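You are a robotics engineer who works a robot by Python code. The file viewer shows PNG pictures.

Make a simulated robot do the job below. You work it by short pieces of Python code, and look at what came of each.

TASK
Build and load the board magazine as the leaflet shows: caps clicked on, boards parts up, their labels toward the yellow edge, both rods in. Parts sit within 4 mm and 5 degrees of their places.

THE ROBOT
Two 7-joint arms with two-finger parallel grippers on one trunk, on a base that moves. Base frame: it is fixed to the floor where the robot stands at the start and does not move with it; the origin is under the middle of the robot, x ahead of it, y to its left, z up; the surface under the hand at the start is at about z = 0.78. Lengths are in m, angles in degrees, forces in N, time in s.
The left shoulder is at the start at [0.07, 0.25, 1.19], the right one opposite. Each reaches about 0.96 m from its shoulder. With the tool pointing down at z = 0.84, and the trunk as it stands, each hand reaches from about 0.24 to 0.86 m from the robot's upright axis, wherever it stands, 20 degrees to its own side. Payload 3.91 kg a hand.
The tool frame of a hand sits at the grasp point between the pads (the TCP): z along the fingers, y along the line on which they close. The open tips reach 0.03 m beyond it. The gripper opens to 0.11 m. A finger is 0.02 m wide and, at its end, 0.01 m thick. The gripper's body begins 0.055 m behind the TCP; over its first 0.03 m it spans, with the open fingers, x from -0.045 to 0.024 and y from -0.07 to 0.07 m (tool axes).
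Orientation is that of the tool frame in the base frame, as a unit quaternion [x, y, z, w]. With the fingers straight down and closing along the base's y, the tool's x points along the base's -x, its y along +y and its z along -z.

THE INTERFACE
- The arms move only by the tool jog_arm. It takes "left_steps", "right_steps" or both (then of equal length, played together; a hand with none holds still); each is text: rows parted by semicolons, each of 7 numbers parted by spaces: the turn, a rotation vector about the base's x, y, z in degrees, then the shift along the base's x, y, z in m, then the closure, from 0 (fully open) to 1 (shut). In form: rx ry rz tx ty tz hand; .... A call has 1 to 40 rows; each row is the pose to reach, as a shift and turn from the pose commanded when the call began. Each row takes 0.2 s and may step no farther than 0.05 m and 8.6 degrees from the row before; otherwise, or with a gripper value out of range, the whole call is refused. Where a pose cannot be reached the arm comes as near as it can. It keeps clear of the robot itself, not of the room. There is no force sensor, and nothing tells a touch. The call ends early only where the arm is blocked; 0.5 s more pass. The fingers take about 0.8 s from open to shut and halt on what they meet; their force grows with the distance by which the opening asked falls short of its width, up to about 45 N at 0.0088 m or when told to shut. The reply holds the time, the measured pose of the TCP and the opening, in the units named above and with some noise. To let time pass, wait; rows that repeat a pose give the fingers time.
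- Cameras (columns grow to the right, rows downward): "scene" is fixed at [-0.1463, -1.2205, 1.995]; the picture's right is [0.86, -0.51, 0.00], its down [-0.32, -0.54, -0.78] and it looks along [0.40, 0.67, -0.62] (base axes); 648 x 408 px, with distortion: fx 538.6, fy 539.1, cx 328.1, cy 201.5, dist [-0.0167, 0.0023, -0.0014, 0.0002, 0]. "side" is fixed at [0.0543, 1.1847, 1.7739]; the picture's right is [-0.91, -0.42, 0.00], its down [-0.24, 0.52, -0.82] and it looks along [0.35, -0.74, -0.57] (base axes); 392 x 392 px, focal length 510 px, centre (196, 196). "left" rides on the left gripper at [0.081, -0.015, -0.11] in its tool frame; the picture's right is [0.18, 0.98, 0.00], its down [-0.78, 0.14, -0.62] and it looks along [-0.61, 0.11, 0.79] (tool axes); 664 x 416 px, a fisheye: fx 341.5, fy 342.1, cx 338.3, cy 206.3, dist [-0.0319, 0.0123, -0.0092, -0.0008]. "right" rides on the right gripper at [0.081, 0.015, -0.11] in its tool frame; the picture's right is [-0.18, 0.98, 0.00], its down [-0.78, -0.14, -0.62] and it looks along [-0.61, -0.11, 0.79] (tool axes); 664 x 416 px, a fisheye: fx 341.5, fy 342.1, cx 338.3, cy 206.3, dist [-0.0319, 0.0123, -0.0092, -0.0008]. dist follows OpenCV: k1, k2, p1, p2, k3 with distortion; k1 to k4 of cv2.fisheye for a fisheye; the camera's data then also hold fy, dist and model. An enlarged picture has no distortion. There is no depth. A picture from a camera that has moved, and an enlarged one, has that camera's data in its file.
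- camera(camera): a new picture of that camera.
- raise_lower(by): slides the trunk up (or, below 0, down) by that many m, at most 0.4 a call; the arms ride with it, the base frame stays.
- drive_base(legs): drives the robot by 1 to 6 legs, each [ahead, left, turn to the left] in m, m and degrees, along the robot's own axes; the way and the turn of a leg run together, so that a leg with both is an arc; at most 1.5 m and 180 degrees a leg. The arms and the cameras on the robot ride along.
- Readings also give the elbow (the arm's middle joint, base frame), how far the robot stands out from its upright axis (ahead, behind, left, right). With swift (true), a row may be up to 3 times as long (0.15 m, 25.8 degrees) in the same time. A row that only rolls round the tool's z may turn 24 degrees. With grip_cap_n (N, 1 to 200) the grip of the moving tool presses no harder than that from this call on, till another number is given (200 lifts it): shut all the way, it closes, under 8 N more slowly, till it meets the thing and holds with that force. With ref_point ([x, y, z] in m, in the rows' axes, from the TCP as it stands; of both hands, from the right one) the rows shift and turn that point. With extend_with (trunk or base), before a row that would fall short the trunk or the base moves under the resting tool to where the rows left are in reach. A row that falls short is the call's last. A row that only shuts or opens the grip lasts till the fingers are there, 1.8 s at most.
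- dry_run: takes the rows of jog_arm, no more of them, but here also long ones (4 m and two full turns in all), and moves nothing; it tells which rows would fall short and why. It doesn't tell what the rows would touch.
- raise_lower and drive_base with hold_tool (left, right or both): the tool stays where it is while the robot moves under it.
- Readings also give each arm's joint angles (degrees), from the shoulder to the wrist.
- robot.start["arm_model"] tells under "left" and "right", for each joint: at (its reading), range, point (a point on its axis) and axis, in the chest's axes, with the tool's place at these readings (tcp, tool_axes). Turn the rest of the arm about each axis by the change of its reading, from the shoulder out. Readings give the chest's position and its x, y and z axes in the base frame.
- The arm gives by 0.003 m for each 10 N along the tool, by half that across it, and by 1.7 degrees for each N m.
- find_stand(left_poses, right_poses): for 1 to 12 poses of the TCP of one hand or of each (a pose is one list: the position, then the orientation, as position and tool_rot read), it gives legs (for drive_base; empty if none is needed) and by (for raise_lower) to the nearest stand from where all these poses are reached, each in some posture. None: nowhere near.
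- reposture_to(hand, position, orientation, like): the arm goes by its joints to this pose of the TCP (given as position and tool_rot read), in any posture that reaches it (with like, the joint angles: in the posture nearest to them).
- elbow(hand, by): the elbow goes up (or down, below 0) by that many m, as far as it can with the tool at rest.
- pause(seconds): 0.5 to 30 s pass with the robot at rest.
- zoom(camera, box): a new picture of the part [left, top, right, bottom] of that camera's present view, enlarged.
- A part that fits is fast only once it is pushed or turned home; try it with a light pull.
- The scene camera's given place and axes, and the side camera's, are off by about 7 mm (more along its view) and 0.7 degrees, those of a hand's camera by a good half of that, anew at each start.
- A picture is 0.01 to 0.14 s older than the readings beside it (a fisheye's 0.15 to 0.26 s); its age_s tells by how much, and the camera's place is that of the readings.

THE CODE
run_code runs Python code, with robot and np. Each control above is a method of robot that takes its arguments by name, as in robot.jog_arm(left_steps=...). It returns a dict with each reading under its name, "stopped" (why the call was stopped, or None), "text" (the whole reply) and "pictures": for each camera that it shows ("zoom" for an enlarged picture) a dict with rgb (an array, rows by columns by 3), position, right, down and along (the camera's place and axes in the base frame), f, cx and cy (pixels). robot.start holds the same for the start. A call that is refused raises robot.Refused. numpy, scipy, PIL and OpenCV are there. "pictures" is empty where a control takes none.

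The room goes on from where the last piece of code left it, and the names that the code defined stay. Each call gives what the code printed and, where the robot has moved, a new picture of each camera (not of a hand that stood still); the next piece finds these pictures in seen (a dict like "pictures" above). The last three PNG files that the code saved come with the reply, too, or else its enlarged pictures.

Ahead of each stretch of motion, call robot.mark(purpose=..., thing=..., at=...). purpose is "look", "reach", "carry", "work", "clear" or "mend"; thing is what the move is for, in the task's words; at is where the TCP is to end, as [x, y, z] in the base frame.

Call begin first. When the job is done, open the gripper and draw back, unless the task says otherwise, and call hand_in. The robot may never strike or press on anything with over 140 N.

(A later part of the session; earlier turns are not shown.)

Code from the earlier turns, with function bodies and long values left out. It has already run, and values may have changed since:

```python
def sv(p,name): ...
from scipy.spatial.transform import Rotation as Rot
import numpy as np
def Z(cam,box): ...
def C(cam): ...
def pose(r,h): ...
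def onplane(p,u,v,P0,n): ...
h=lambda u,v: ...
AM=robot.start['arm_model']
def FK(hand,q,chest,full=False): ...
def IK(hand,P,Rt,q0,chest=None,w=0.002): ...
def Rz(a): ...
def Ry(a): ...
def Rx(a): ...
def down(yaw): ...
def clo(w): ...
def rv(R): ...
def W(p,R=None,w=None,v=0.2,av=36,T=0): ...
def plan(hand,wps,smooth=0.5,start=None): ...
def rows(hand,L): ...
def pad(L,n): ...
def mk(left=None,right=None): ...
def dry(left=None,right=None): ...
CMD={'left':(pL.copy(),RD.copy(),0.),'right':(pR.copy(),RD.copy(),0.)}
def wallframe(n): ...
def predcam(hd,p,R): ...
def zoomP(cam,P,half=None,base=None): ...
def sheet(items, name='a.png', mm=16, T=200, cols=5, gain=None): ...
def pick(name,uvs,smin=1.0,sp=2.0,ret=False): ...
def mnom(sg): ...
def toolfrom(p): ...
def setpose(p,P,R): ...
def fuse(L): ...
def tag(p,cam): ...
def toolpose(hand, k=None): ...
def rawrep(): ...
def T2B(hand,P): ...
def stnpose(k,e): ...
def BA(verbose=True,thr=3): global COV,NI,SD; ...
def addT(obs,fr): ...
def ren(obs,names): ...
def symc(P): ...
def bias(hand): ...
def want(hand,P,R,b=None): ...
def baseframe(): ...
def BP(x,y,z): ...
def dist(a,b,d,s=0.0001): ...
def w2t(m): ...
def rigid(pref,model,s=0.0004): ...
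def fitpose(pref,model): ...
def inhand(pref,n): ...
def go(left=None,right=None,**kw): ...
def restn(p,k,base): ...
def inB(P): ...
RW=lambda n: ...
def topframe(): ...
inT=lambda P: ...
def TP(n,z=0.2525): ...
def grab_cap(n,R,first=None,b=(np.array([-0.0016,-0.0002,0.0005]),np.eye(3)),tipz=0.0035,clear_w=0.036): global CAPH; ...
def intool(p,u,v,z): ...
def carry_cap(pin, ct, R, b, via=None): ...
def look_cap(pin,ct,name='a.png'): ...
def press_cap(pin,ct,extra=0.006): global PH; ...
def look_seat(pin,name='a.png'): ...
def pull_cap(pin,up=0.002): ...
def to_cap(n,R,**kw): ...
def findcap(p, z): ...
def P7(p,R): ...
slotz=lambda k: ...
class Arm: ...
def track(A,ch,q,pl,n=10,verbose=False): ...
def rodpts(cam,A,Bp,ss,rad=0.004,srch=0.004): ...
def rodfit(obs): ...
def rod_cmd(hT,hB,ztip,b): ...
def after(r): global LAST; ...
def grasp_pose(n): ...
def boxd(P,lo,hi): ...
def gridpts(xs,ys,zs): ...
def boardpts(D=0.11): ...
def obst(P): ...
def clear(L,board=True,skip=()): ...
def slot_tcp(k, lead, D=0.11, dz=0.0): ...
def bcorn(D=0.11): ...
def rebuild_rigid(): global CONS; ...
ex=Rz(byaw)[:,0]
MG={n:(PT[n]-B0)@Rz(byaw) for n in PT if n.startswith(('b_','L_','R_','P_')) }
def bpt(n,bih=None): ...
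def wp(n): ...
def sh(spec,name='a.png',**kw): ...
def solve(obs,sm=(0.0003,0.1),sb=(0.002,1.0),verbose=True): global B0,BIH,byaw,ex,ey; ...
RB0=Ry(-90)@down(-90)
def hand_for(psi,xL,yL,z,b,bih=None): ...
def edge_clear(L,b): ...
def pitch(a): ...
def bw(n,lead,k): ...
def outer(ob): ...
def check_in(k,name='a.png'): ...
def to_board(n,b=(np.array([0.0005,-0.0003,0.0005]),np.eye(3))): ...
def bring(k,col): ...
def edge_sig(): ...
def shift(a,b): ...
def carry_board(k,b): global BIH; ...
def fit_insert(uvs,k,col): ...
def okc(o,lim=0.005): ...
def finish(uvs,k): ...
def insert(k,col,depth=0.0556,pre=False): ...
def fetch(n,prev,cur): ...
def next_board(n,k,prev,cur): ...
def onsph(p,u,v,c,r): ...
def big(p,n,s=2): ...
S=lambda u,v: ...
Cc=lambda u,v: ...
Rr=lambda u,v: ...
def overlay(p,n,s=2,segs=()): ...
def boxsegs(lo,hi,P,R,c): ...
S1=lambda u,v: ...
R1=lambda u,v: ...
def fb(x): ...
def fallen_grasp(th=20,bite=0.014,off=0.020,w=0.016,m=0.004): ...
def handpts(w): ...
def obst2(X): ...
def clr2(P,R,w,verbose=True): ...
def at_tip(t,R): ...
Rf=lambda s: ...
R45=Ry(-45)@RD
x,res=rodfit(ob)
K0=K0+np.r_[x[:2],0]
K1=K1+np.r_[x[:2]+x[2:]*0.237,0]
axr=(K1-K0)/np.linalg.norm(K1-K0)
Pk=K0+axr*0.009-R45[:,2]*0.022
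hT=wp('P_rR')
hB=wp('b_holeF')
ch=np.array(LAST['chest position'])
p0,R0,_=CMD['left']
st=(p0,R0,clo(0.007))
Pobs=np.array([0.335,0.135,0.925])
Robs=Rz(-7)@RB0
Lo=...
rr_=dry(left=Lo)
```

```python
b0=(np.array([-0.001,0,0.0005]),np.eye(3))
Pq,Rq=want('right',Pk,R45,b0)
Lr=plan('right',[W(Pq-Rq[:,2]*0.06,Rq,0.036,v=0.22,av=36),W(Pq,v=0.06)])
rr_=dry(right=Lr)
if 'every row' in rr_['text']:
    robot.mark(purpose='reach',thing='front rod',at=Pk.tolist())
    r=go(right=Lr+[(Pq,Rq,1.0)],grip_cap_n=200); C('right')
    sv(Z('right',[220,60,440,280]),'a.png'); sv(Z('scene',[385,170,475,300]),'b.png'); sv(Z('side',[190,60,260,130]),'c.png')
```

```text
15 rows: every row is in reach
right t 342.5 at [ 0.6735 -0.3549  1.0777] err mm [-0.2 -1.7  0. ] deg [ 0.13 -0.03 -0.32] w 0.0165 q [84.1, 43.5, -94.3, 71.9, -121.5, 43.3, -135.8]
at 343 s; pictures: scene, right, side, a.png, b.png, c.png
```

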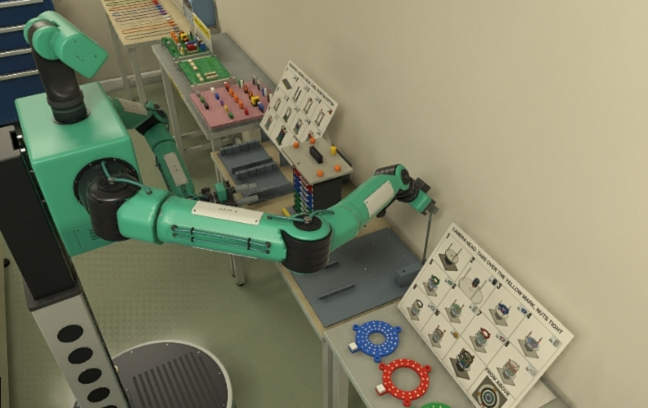

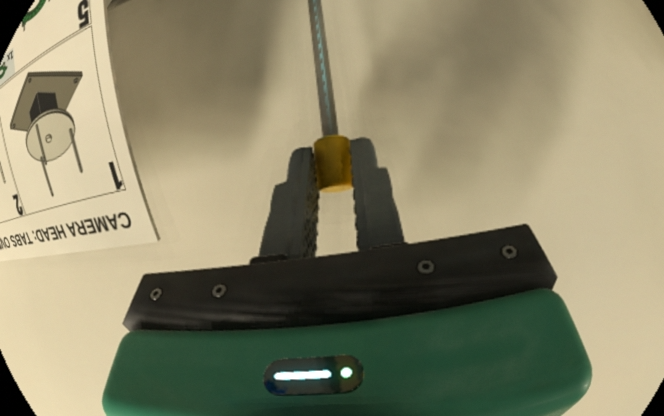

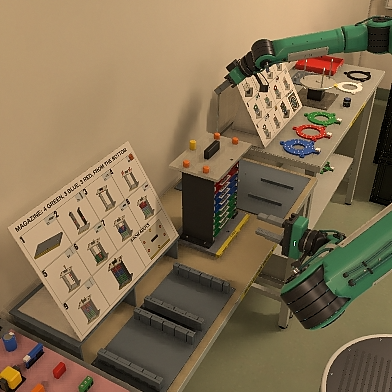

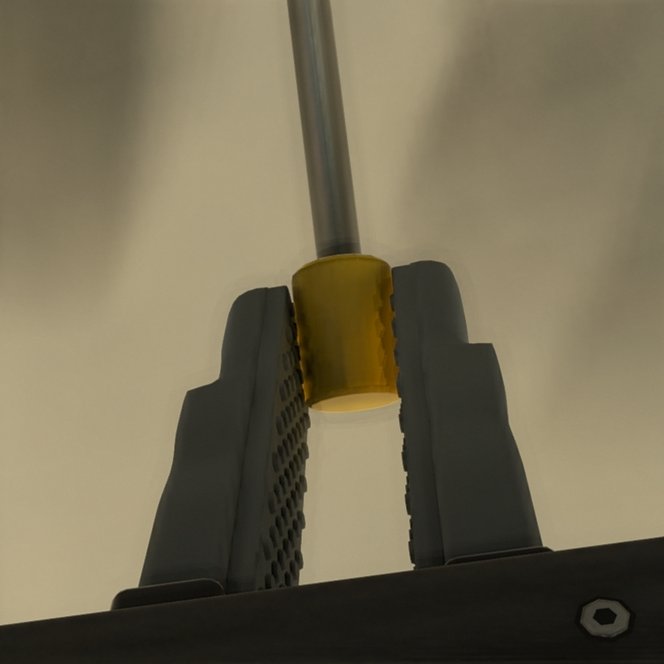

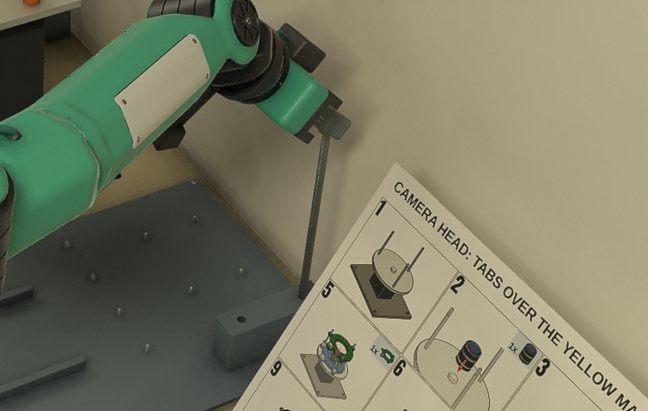

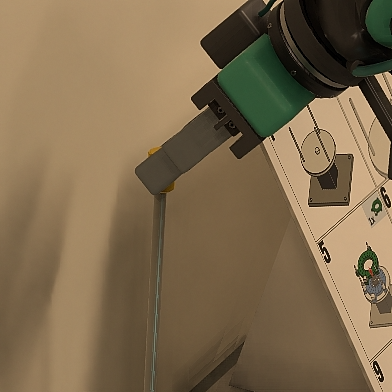

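```python
ob=rodpts('right',K0,K1,np.arange(0.035,0.1,0.01))+rodpts('scene',K0,K1,np.arange(0.05,0.22,0.03))+rodpts('side',K0,K1,np.arange(0.04,0.14,0.03))
for s_,n,o,w,g in ob: print(round(s_,3),n.round(2),round(o*1000,2),round(w,1),round(g,2))
x,res=rodfit(ob); print(x,res.round(2))
Ka=K0+np.r_[x[:2],0]; Kb=K1+np.r_[x[:2]+x[2:]*0.237,0]; axr=(Kb-Ka)/np.linalg.norm(Kb-Ka)
Pm,Rm=toolpose('right'); kt=Rm.T@(Ka-Pm); at=Rm.T@axr; tip_t=kt+at*0.286; print(kt,at,np.degrees(axr[:2]),bias('right'))
hT=wp('P_rR'); hB=wp('b_holeF')
Rm0=Rm.copy(); Rm=Rz(20)@Rm0
Ph,Rh=rod_cmd(hT,hB,hT[2]+0.012,(np.array([-0.001,0,0.0005]),bias('right')[1]))
p0,R0,_=CMD['right']; rr=Rot.from_matrix(Rh@R0.T).as_rotvec(); Rf=lambda s:Rot.from_rotvec(rr*s).as_matrix()@R0
Lr=plan('right',[W(p0-axr*0.062,v=0.07),W(p0-axr*0.13+[-0.015,0.01,0],v=0.18),W(Ph+[0.03,-0.2,0.03],Rf(0.55),v=0.22),W(Ph+[-0.008,-0.03,0.025],Rh,v=0.18),W(Ph,v=0.06)],smooth=0.4)
print(dry(right=Lr)['text'])
for p,R,g in Lr: print((p+R@tip_t).round(3),inB(p+R@tip_t).round(0))
```

```text
0.035 [-0.1  -0.99 -0.01] 0.65 7.7 7.47
0.045 [-0.1  -0.99 -0.01] 0.6 7.7 7.79
0.055 [-0.1  -0.99 -0.01] 0.57 7.7 8.06
0.065 [-0.1  -0.99 -0.01] 0.55 7.7 7.86
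0.075 [-0.1  -0.99 -0.01] 0.52 7.7 7.76
0.085 [-0.1  -0.99 -0.01] 0.47 7.8 7.96
0.095 [-0.1  -0.99 -0.01] 0.4 7.8 8.71
0.05 [ 0.72 -0.69  0.01] 0.92 7.9 3.7
0.08 [ 0.72 -0.69  0.01] 0.75 7.7 4.9
0.11 [ 0.72 -0.69  0.01] 0.57 7.8 5.58
0.14 [ 0.72 -0.69  0.01] 0.47 7.8 5.76
0.17 [ 0.72 -0.69  0.01] 0.3 7.7 6.09
0.2 [ 0.72 -0.69  0.01] 0.15 7.6 5.7
0.04 [-0.93 -0.37 -0.02] 0.42 7.5 2.74
0.07 [-0.93 -0.37 -0.02] 0.65 7.4 1.15
0.1 [-0.93 -0.37 -0.02] 0.8 7.4 0.92
0.13 [-0.93 -0.37 -0.02] 0.3 7.9 1.06
[ 0.0001 -0.0007 -0.0018  0.0005] [ 0.05  0.1   0.12  0.14  0.16  0.21  0.28 -0.44 -0.32 -0.19 -0.14 -0.02
  0.08 -0.18 -0.36 -0.46  0.08]
[-0.006   0.0001  0.0149] [0.6952 0.0112 0.7188] [0.9908 0.7555] (array([-0.0003, -0.0009,  0.0002]), array([[ 1.    , -0.0051, -0.0005],
       [ 0.0051,  1.    , -0.0021],
       [ 0.0005,  0.0021,  1.    ]]))
24 rows: every row is in reach
every row is in reach
[ 0.693 -0.35   0.789] [ 176. -382.   -6.]
[ 0.693 -0.35   0.799] [ 176. -382.    4.]
[ 0.693 -0.35   0.813] [ 176. -383.   18.]
[ 0.692 -0.35   0.827] [ 176. -383.   32.]
[ 0.692 -0.35   0.841] [ 175. -383.   46.]
[ 0.688 -0.348  0.864] [ 171. -381.   69.]
[ 0.68  -0.343  0.896] [ 163. -376.  101.]
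[ 0.665 -0.328  0.925] [ 147. -363.  130.]
[ 0.643 -0.304  0.951] [ 123. -339.  156.]
[ 0.62  -0.277  0.976] [  98. -314.  181.]
[ 0.596 -0.251  1.001] [  74. -289.  206.]
[ 0.573 -0.224  1.026] [  49. -264.  231.]
[ 0.55  -0.198  1.051] [  24. -239.  256.]
[ 0.527 -0.171  1.075] [  -0. -214.  280.]
[ 0.511 -0.141  1.088] [ -19. -185.  293.]
[ 0.501 -0.107  1.089] [ -30. -152.  294.]
[ 0.493 -0.073  1.088] [ -40. -118.  293.]
[ 0.485 -0.039  1.087] [-51. -85. 292.]
[ 0.477 -0.006  1.086] [-60. -52. 291.]
[0.474 0.017 1.082] [-65. -30. 287.]
[0.476 0.027 1.075] [-64. -19. 280.]
[0.478 0.036 1.068] [-62. -10. 273.]
[0.48  0.043 1.063] [-61.  -4. 267.]
[0.48  0.045 1.061] [-61.  -1. 266.]
at 343 s; pictures: scene, side, 1816_zoom.png, 1817_zoom.png, 1818_zoom.png
```

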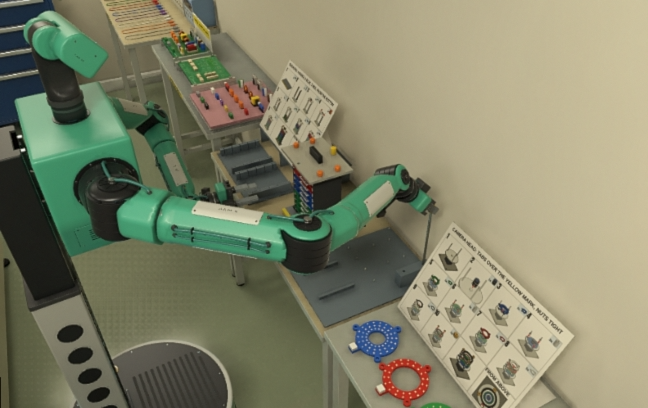

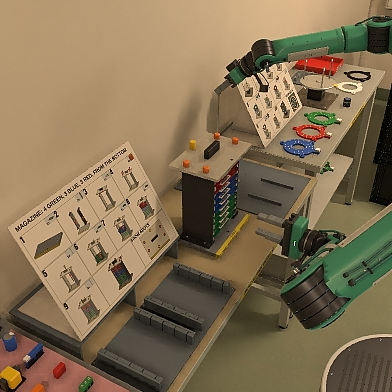

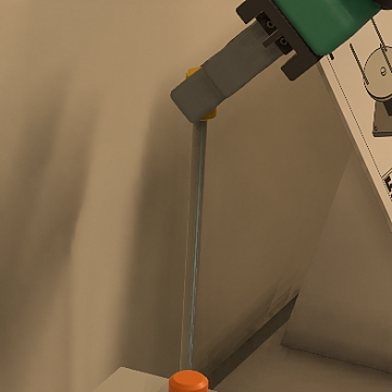

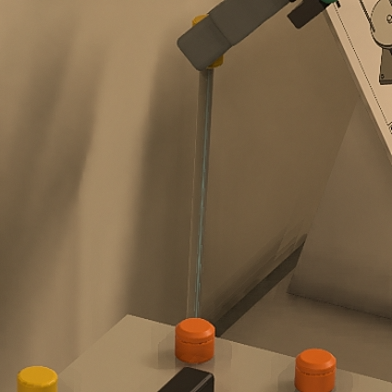

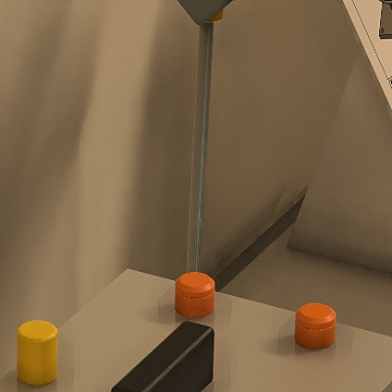

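```python
robot.mark(purpose='carry',thing='front rod',at=Ph.tolist())
r=go(right=Lr); C('right')
Pm,Rm=toolpose('right'); Ka=Pm+Rm@kt; Kb=Pm+Rm@tip_t; print(inB(Ka),inB(Kb))
sheet([(c,'tip',Kb) for c in('side','scene','left','right')]+[(c,'hole',hT) for c in('side','scene','left','right')],'a.png',mm=40,T=280,cols=4)
```

```text
right t 348.4 at [0.4652 0.0397 1.3528] err mm [-1.  -0.1 -0.3] deg [0.05 0.13 0.02] w 0.0166 q [109.6, 19.5, -86.3, 99.1, -109.4, 76.3, -116.3]
[-61.4  -1.4 551.2] [-61.8  -0.9 265.2]
out of view right tip
out of view right hole
at 348 s; pictures: scene, right, side, a.png
```

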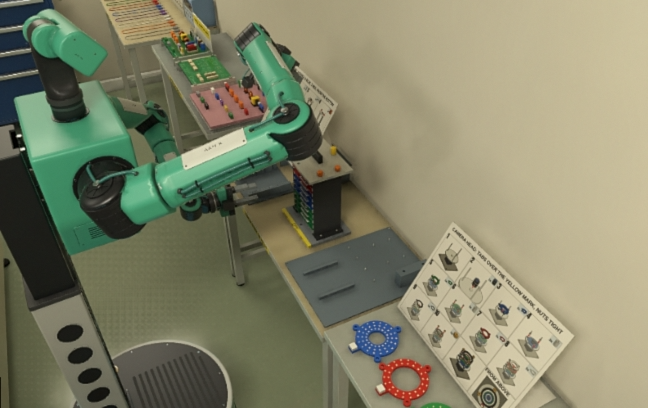

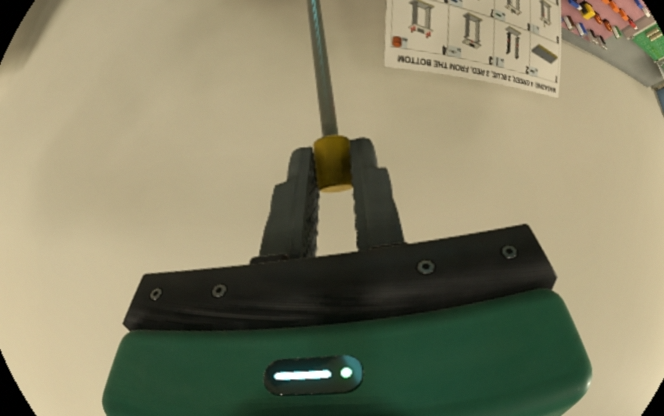

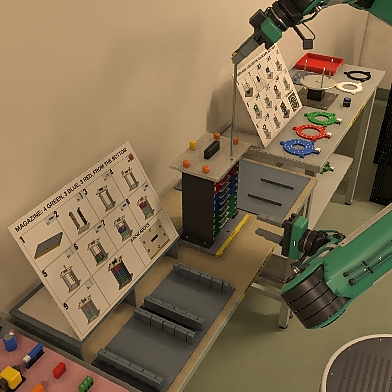

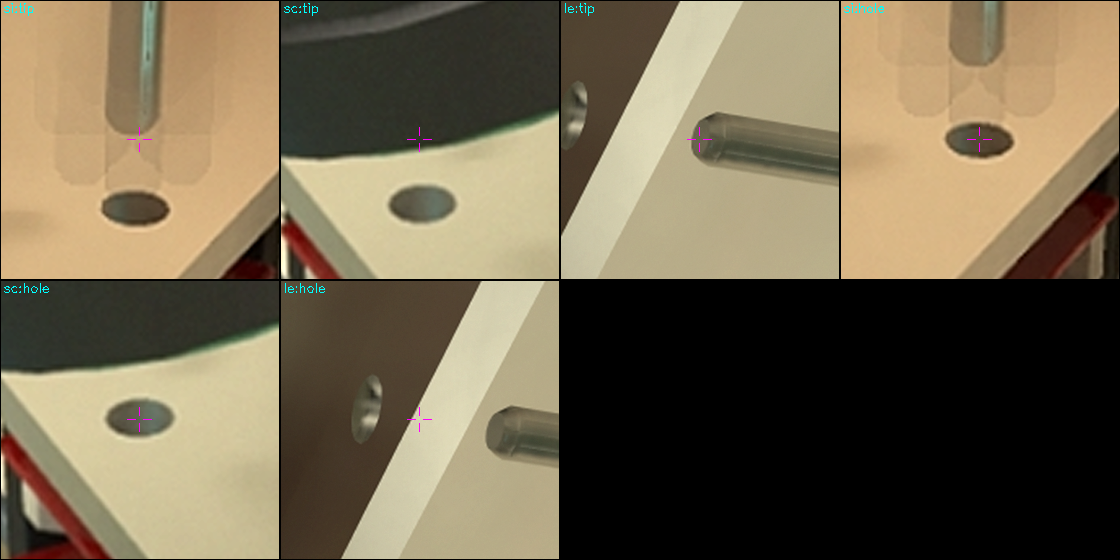

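```python
MG['P_rRb']=np.array(MG['P_rR'])-[0,0,0.008]
print({n:np.round(np.array(MG[n])*1000,1) for n in('P_rR','P_rRb','b_holeF','b_cFL','b_cFR','P_c1','L_fFL','L_fBL')})
sh([('left',['b_holeF','P_rRb','b_cFL','b_cFR','P_c1','L_fFL','L_fBL']),('side',['b_holeF','P_rR','b_cFL']),('scene',['P_rR','b_cFR'])],mm=24,cols=6)
```

```text
{'P_rR': array([-61.7,  -0.8, 254. ]), 'P_rRb': array([-61.7,  -0.8, 246. ]), 'b_holeF': array([-61.5,  -0.1,   0. ]), 'b_cFL': array([-75.4, 109.8,   0. ]), 'b_cFR': array([ -74.9, -109.5,   -0.2]), 'P_c1': array([-75.5, 109.2, 253.9]), 'L_fFL': array([49.6, 63.5,  7.8]), 'L_fBL': array([-50.1,  63.9,   7.7])}
at 348 s; pictures: a.png
```

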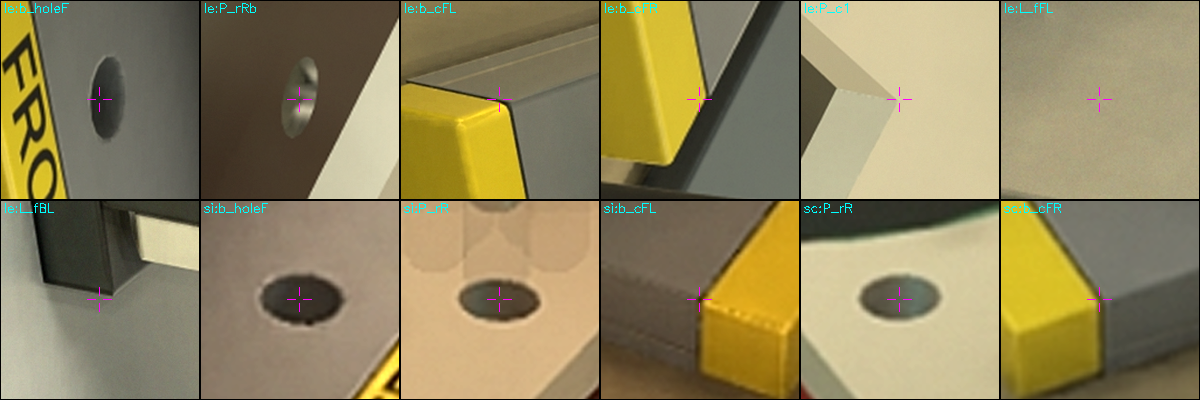

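```python
solve(pick('a.png',[(108,98),(300,97),(509,103),(708,99),(897,100),(111,294),(302,299),(500,300),(701,300),(900,297),(1103,301)],ret=True),sm=(0.0001,0.03))
hT=wp('P_rR'); hB=wp('b_holeF')
obs_s=rodpts('side',Ka,Kb,np.arange(0.05,0.28,0.025)); obs_l=rodpts('left',Ka,Kb,np.arange(0.05,0.28,0.025)); obs_r=rodpts('right',Ka,Kb,np.arange(0.035,0.115,0.01))
ob=obs_s+obs_l+obs_r
for s_,n,o,w,g in ob: print(round(s_,3),n.round(2),round(o*1000,2),round(w,1),round(g,2))
x,res=rodfit(ob); print(x,res.round(2))
print(inB(Ka+np.r_[x[:2],0]),inB(Kb+np.r_[x[:2]+0.286*x[2:],0]),inB(hT),inB(hB))
sv(C('left'),'b.png')
```

```text
res mm L_fBL left [-0.3  0.7]
rms 0.24 magazine [0.5409 0.0426 0.7951] -3.57 moved [ 0. -0.] 0.01 BIH [-19.3  -0.3  69.4] [-0.04  0.38  0.23]
{'oL': [-195.1, 132.1, 131.9], 'oR': [-203.4, -13.6, 131.7], 'lL': [-85.3, 125.9, 131.5], 'lR': [-93.6, -19.9, 131.2]} bias [-1.   0.4  1.4] [ 0.25 -0.2  -0.14]
0.05 [-0.94 -0.35  0.  ] -1.5 7.7 9.95
0.075 [-0.94 -0.35  0.  ] -1.25 7.6 5.99
0.1 [-0.94 -0.35  0.  ] -1.3 7.4 3.02
0.125 [-0.94 -0.35  0.  ] -1.2 7.4 2.54
0.15 [-0.94 -0.35  0.  ] -1.25 7.4 3.15
0.175 [-0.94 -0.35  0.  ] -1.55 8.1 2.46
0.2 [-0.94 -0.35  0.  ] -1.7 7.6 2.26
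0.225 [-0.94 -0.35  0.  ] -1.4 7.8 3.75
0.25 [-0.94 -0.35  0.  ] -1.53 7.5 3.45
0.275 [-0.94 -0.35  0.  ] -1.3 7.6 3.26
0.05 [-0.6 -0.8 -0. ] -0.63 8.0 7.98
0.075 [-0.6 -0.8 -0. ] -0.85 7.4 8.89
0.1 [-0.6 -0.8 -0. ] -0.75 7.4 10.25
0.125 [-0.6 -0.8 -0. ] -0.7 7.4 9.34
0.15 [-0.6 -0.8 -0. ] -0.35 7.9 8.95
0.175 [-0.6 -0.8 -0. ] -0.28 7.9 8.71
0.2 [-0.6 -0.8 -0. ] -0.23 7.9 8.08
0.225 [-0.6 -0.8 -0. ] -0.15 7.8 7.65
0.25 [-0.6 -0.8 -0. ] -0.1 7.8 5.78
0.275 [-0.6 -0.8 -0. ] -0.15 7.7 5.39
0.035 [ 0.25 -0.97 -0.  ] 0.2 7.7 6.48
0.045 [ 0.25 -0.97 -0.  ] 0.2 7.7 5.93
0.055 [ 0.25 -0.97 -0.  ] 0.27 7.7 6.49
0.065 [ 0.25 -0.97 -0.  ] 0.27 7.6 5.26
0.075 [ 0.25 -0.97 -0.  ] 0.32 7.5 4.34
0.085 [ 0.25 -0.97 -0.  ] 0.35 7.4 4.83
0.095 [ 0.25 -0.97 -0.  ] 0.35 7.4 4.82
0.105 [ 0.25 -0.97 -0.  ] 0.4 7.4 4.03
[ 0.0011  0.0005  0.0036 -0.0073] [ 0.24 -0.03 -0.   -0.12 -0.09  0.19  0.32 -0.    0.1  -0.14 -0.27  0.05
  0.04  0.09 -0.17 -0.15 -0.11 -0.1  -0.05  0.09 -0.14 -0.06 -0.06  0.02
  0.05  0.11  0.18  0.21]
[-60.4  -0.8 551.2] [-59.5  -2.3 265.2] [-61.7  -0.8 254. ] [-61.5  -0.1   0. ]
at 348 s; pictures: b.png
```

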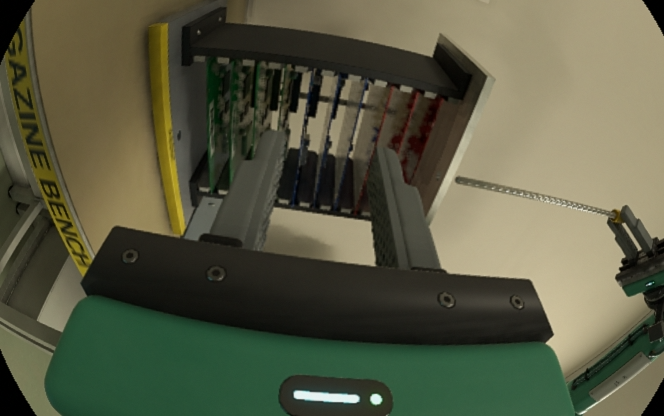

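```python
mid=hT+[0,0,0.008]
sheet([('side','m',mid),('left','m',hT+[0,0,0.005]),('scene','m',hT)],'a.png',mm=40,T=440,cols=3)
for i in range(2):
    o1=rodpts('side',Ka,Kb,[0.05,0.225,0.265,0.28]); o2=rodpts('left',Ka,Kb,[0.05,0.225,0.265,0.28])
    print([(round(o*1000,2),round(w,1)) for s_,n,o,w,g in o1],[(round(o*1000,2),round(w,1)) for s_,n,o,w,g in o2])
```

```text
[(np.float64(-1.5), 7.7), (np.float64(-1.4), 7.8), (np.float64(-1.3), 7.6), (np.float64(-1.28), 7.9)] [(np.float64(-0.63), 8.0), (np.float64(-0.15), 7.8), (np.float64(-0.1), 7.7), (np.float64(-0.08), 7.8)]
[(np.float64(-1.5), 7.7), (np.float64(-1.4), 7.8), (np.float64(-1.3), 7.6), (np.float64(-1.28), 7.9)] [(np.float64(-0.63), 8.0), (np.float64(-0.15), 7.8), (np.float64(-0.1), 7.7), (np.float64(-0.08), 7.8)]
at 348 s; pictures: a.png
```

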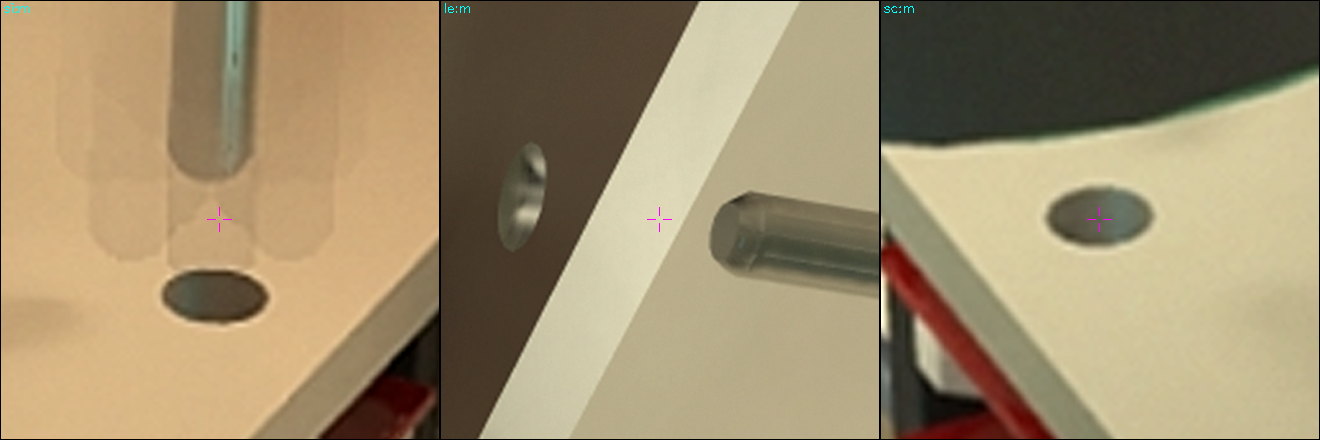

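```python
Kam=Ka+np.r_[x[:2],0]; Kbm=BP(-0.0598,-0.0021,0.2655)
Pc_,Rc_,_=CMD['right']; Rm=Rc_; ax_=(Kbm-Kam)/np.linalg.norm(Kbm-Kam)
tip_t=Rc_.T@(Kbm-Pc_); at=Rc_.T@ax_; b00=(np.zeros(3),np.eye(3))
hB2=hB-ex*0.0003
P1,R1_=rod_cmd(hT,hB2,hT[2]+0.004,b00); P2,_=rod_cmd(hT,hB2,hT[2]-0.014,b00)
print((P1-Pc_)*1000,np.degrees(Rot.from_matrix(R1_@Rc_.T).as_rotvec()))
robot.mark(purpose='work',thing='front rod',at=P2.tolist())
r=go(right=plan('right',[W(P1,R1_,v=0.015),W(P2,v=0.02)],smooth=0.3)); C('right')
Pm,Rm_=CMD['right'][:2]; Kb=Pm+Rm_@tip_t; Ka=Kb-Rm_@at*0.286
sheet([('side','m',hT),('left','m',hT-[0,0,0.008]),('scene','m',hT)],'a.png',mm=50,T=400,cols=3)
ob=rodpts('side',Ka,Kb,np.arange(0.05,0.26,0.025))+rodpts('left',Ka,Kb,np.arange(0.05,0.26,0.025))+rodpts('right',Ka,Kb,np.arange(0.035,0.115,0.01))
x,res=rodfit(ob); print(x,res.round(2))
print(inB(Ka+np.r_[x[:2],0]),inB(Kb+np.r_[x[:2]+0.286*x[2:],0]),'at base',inB(Ka+Rm_@at*0.526+np.r_[x[:2]+0.526*x[2:],0]))
```

```text
[-1.3451 -0.8028 -7.5233] [0.4316 0.0995 0.0003]
right t 350.7 at [0.4627 0.0375 1.3279] err mm [-2.1 -1.5  0.3] deg [-0.06 -0.07 -0.09] w 0.0166 q [107.7, 20.2, -87.6, 101.4, -112.1, 75.0, -114.0]
[-0.0001 -0.0014  0.0023  0.0028] [-0.24 -0.32  0.1  -0.48 -0.01  0.16 -0.12  0.08 -0.05  0.36  0.32  0.33
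 -0.01 -0.03  0.06  0.07 -0.02  0.04  0.01 -0.01 -0.03 -0.05 -0.12 -0.1
 -0.17 -0.14]
[-61.7  -3.  526. ] [-61.2  -1.3 240. ] at base [-60.7   0.1  -0. ]
at 351 s; pictures: scene, right, side, a.png
```

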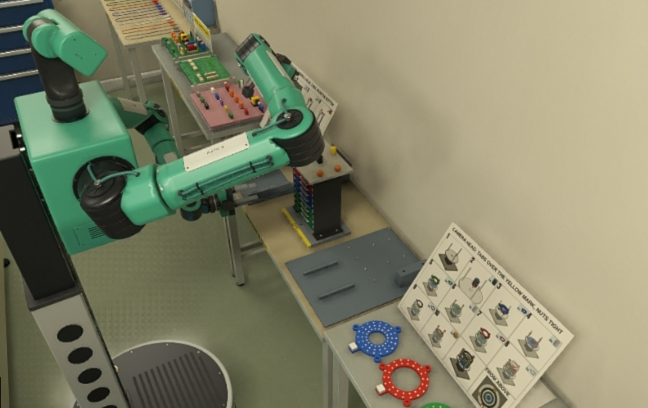

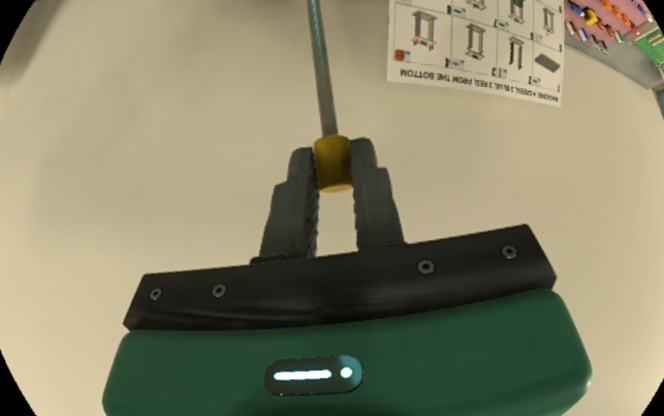

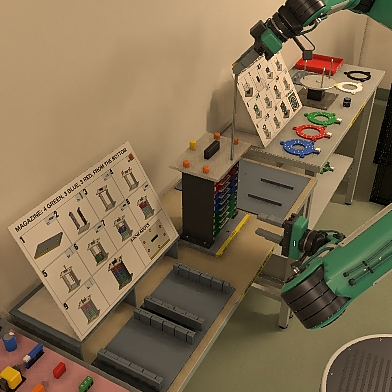

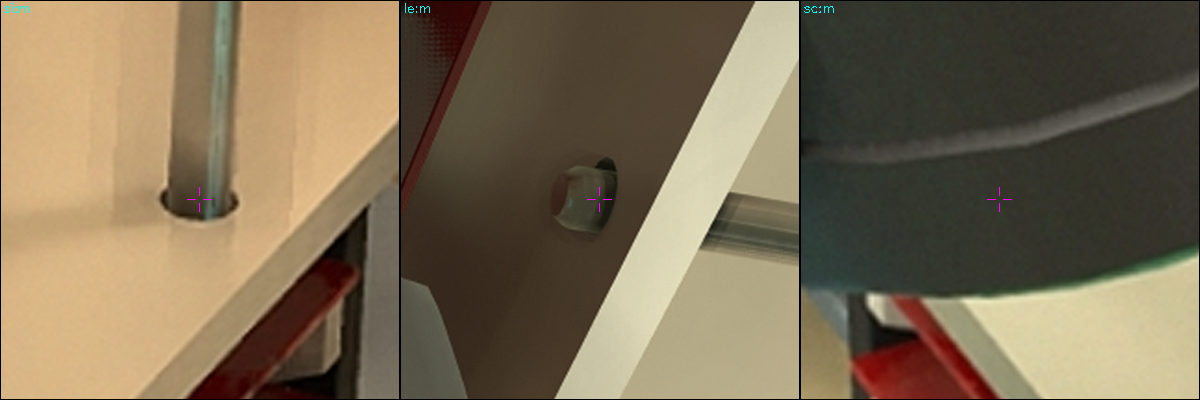

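```python
Kam=Ka+0.7*np.r_[x[:2],0]; Kbm=Kb+0.7*np.r_[x[:2]+0.286*x[2:],0]
Pc_,Rc_,_=CMD['right']; Rm=Rc_; ax_=(Kbm-Kam)/np.linalg.norm(Kbm-Kam); tip_t=Rc_.T@(Kbm-Pc_); at=Rc_.T@ax_
hT2=hT-ex*0.0002; hB2=hB-ex*0.0004
P1,R1_=rod_cmd(hT2,hB2,hT[2]-0.04,b00); P2,_=rod_cmd(hT2,hB2,hB[2]+0.03,b00); P3,_=rod_cmd(hT2,hB2,hB[2]+0.007,b00)
print((P1-Pc_)*1000,np.degrees(Rot.from_matrix(R1_@Rc_.T).as_rotvec()))
Lr=plan('right',[W(P1,R1_,v=0.035),W(P2,v=0.07),W(P3,v=0.04)],smooth=0.3)
if 'every row' in dry(right=Lr)['text']:
    robot.mark(purpose='work',thing='front rod',at=P3.tolist())
    r=go(right=Lr); C('right')
    Pm,Rm_=CMD['right'][:2]; Kb=Pm+Rm_@tip_t; Ka=Kb-Rm_@at*0.286
    sheet([('side','m',hB+[0,0,0.005]),('left','m',hB+[0,0,0.005]),('scene','m',hB+[0,0,0.005]),('side','m',hT+[0,0,0.012]),('left','m',hT+[0,0,0.012]),('right','m',hT+[0,0,0.012])],'a.png',mm=44,T=400,cols=3)
```

```text
[ -0.1929   1.0826 -25.9702] [-0.1144  0.07    0.0002]
22 rows: every row is in reach
right t 355.4 at [0.463  0.0399 1.0948] err mm [-1.7 -0.8  0.2] deg [ 0.07 -0.24 -0.1 ] w 0.0166 q [89.0, 19.7, -100.6, 104.7, -138.3, 65.7, -100.7]
at 355 s; pictures: scene, right, side, a.png
```

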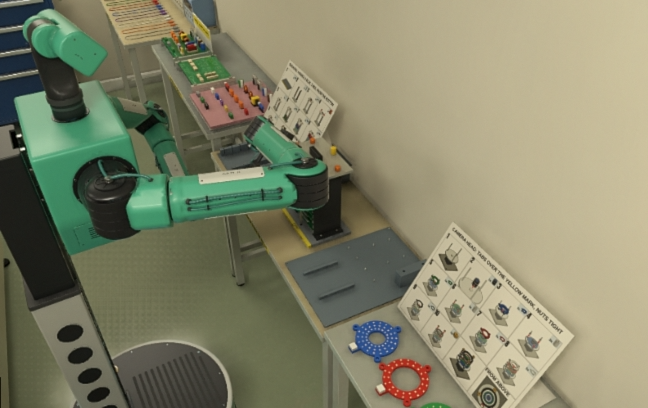

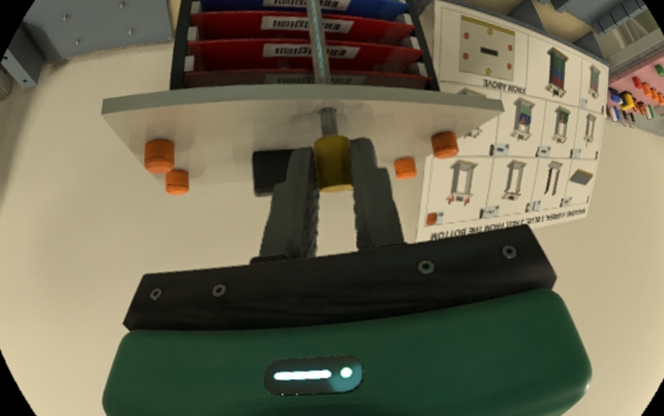

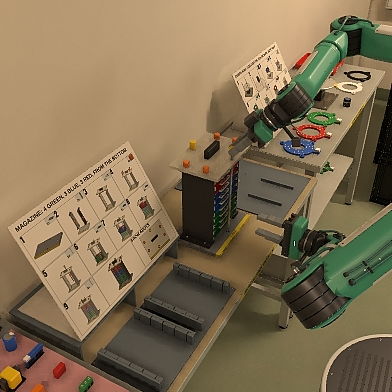

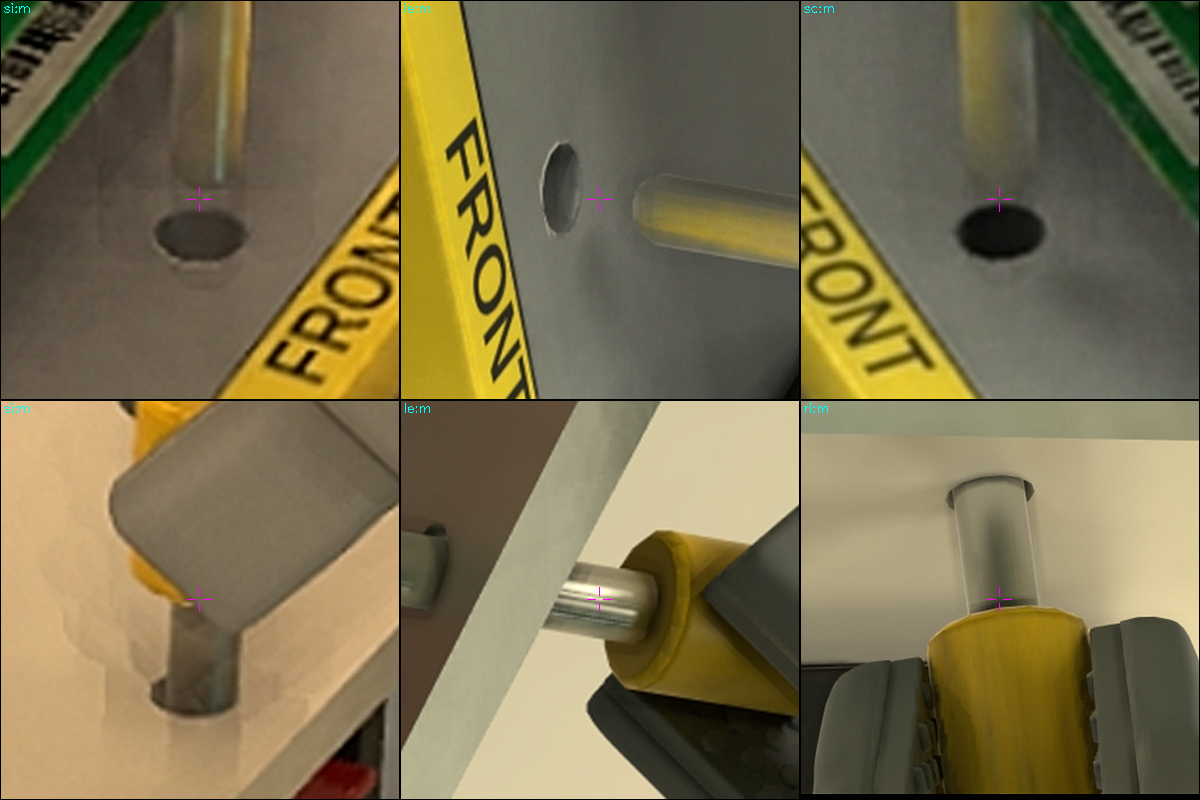

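```python
Pc_,Rc_,_=CMD['right']
P4=Pc_+[0.0005,0.0004,-0.0175]
robot.mark(purpose='work',thing='front rod',at=P4.tolist())
r=go(right=plan('right',[W(Pc_+[0.0005,0.0004,-0.005],v=0.02),W(P4,v=0.02)],smooth=0.3)); C('right')
sheet([('side','m',hB+[0,0,0.005]),('left','m',hB+[0,0,0.005]),('scene','m',hB+[0,0,0.005]),('side','m',hT+[0,0,0.005]),('left','m',hT+[0,0,0.005]),('right','m',hT+[0,0,0.005])],'a.png',mm=44,T=400,cols=3)
```

```text
right t 356.8 at [0.464  0.0402 1.0795] err mm [-1.2 -0.9  2.4] deg [ 0.03 -0.25  0.01] w 0.0166 q [87.6, 19.4, -101.4, 104.0, -140.2, 65.0, -100.0]
at 357 s; pictures: scene, right, side, a.png
```

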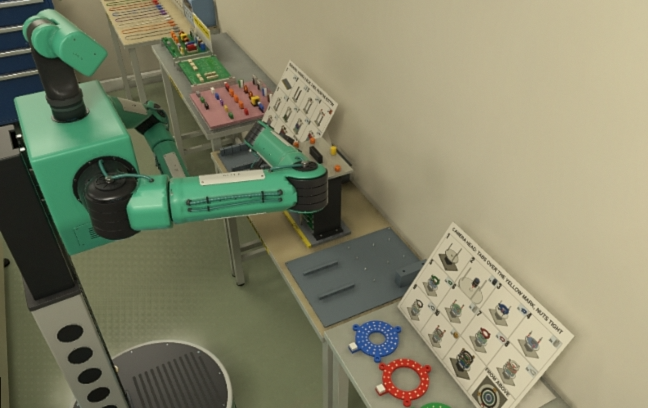

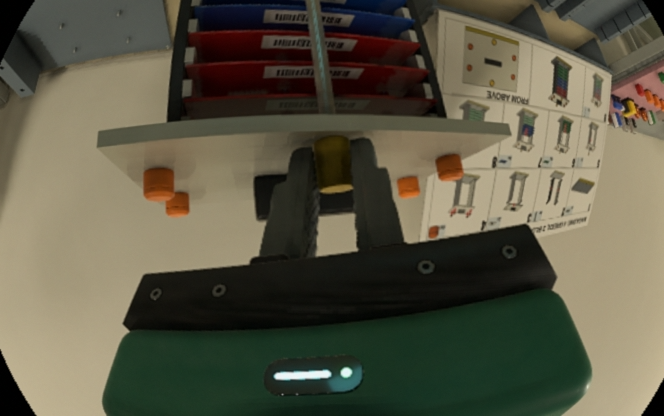

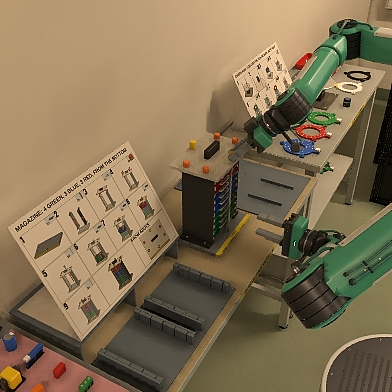

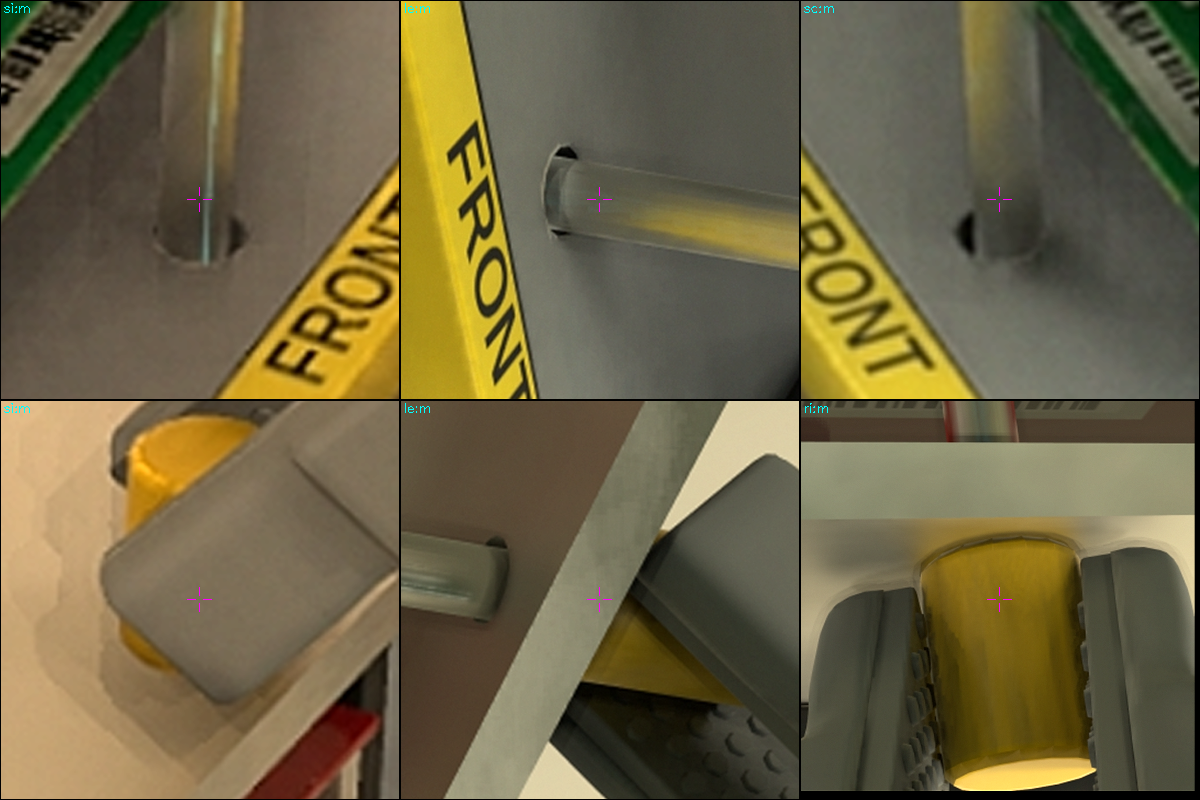

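```python
Pc_,Rc_,_=CMD['right']; st=(Pc_+[0,0,0.0015],Rc_,clo(0.036))
Pend=Pc_-Rc_[:,2]*0.13+[-0.02,-0.04,0.0]
Lr=plan('right',[W(st[0]-Rc_[:,2]*0.04,v=0.08),W(Pend,w=0.07,v=0.16)],start=st,smooth=0.3)
if 'every row' in dry(right=[st]+Lr)['text']:
    robot.mark(purpose='clear',thing='front rod',at=Pend.tolist())
    go(right=[st],quiet=True); r=go(right=Lr); C('right'); C('left')
    sv(Z('side',[160,125,280,265]),'a.png'); sv(Z('left',[130,0,500,250]),'b.png'); sv(Z('right',[180,0,480,200]),'c.png')
```

```text
9 rows: every row is in reach
right t 360.0 at [ 0.3593 -0.031   1.1715] err mm [-0.8 -1.6  1. ] deg [ 0.31 -0.24  0.26] w 0.0705 q [97.1, 31.7, -97.7, 128.5, -132.5, 75.5, -95.3]
at 360 s; pictures: scene, right, side, a.png, b.png, c.png
```

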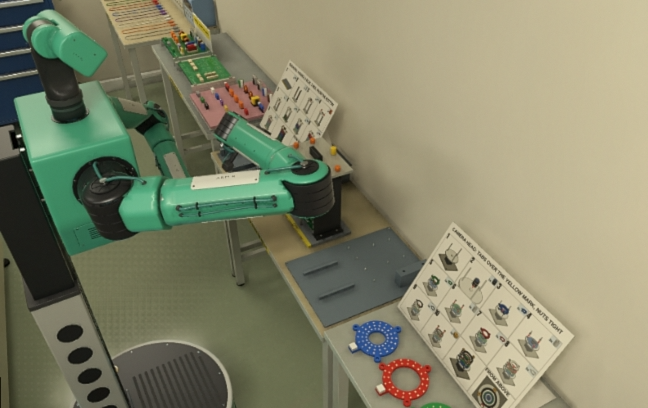

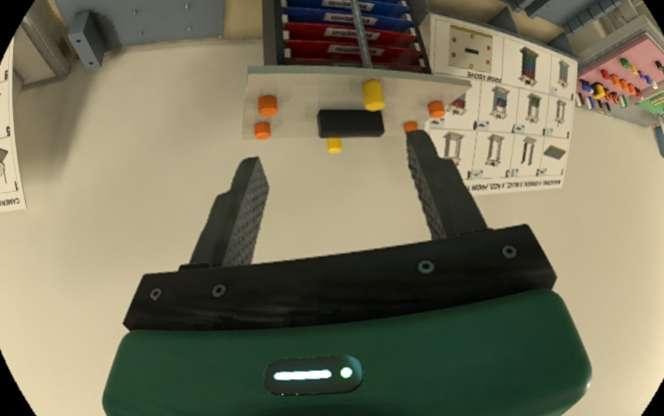

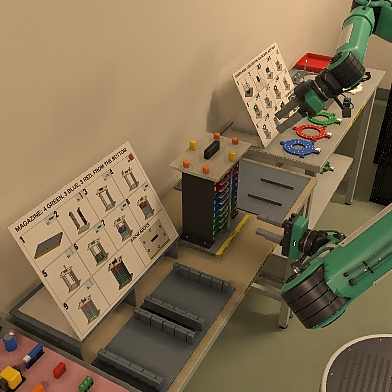

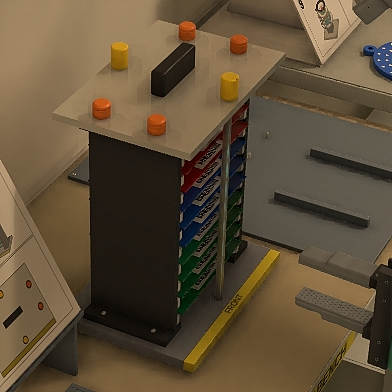

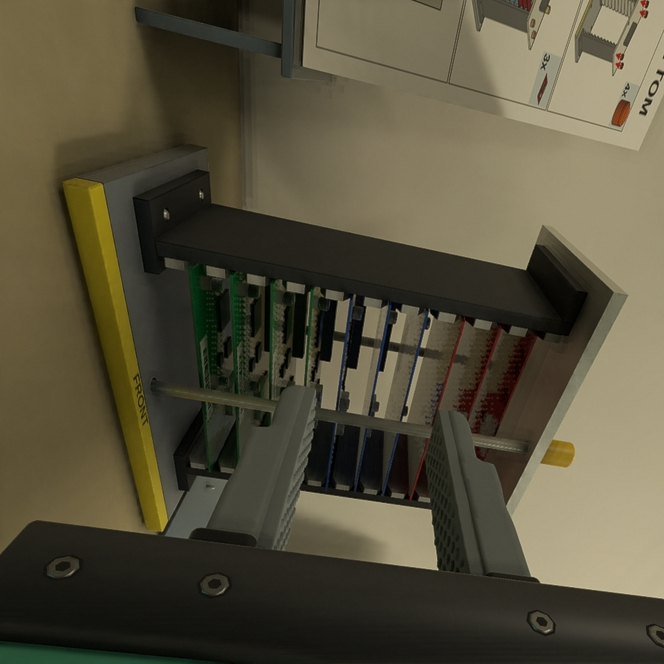

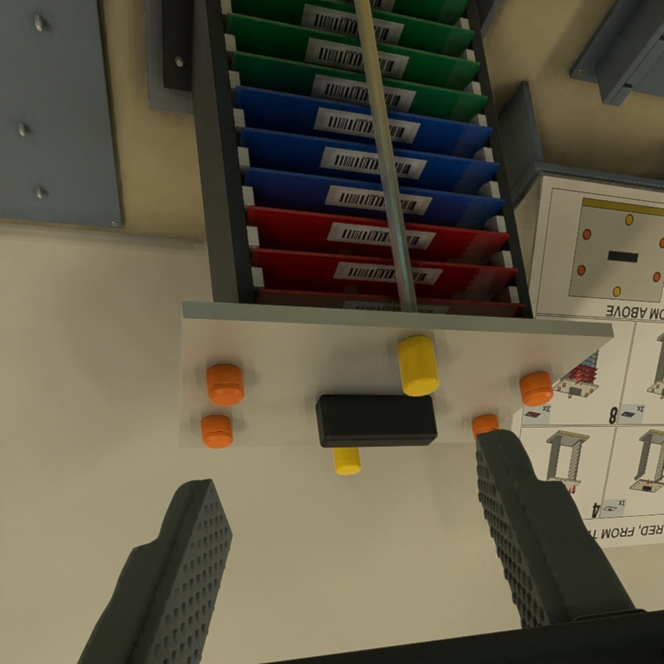

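```python
it=[('side','knobF',BP(-0.0617,-0.0008,0.279)),('side','knobR',BP(*(np.array(MG['P_rL'])+[0,0,0.025])))]+[('side',f'cap{i}',BP(*(np.array(MG[f'P_h{i}'])+[0,0,0.015]))) for i in(1,2,3,4)]
it+=[('right','R9',BP(-0.055,-0.073,slotz(9)-0.0006)),('right','L9',BP(-0.055,0.073,slotz(9)-0.0006)),('left','L9',BP(-0.055,0.073,slotz(9)-0.0006)),('right','knobF',BP(-0.0617,-0.0008,0.262)),('side','holeF',wp('b_holeF')),('side','b_cFL',wp('b_cFL'))]
sheet(it,'a.png',mm=40,T=200,cols=6)
sv(Z('side',[0,135,185,345]),'b.png')
```

```text
at 360 s; pictures: a.png, b.png
```

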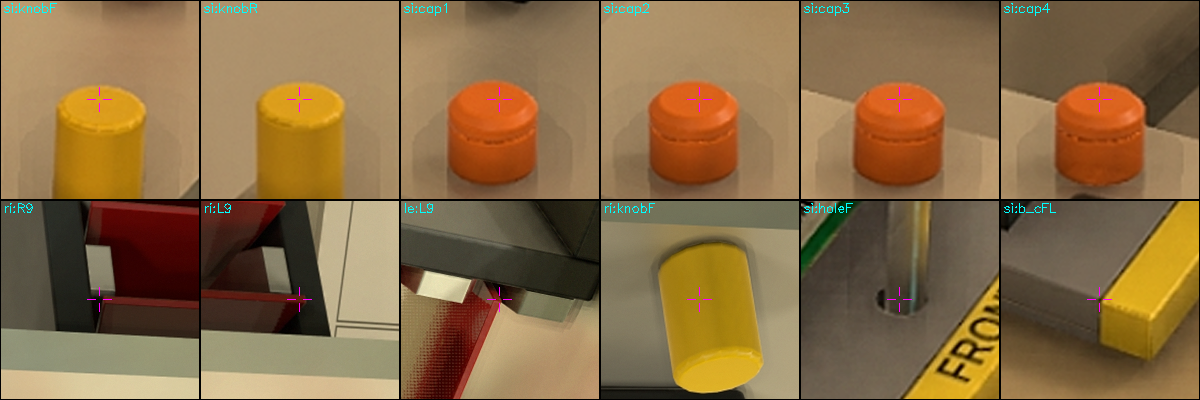

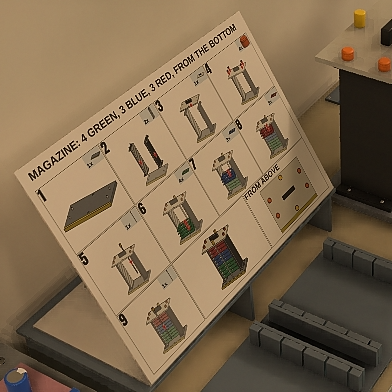

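Request:
hand_in()

```text
Handed in.
```

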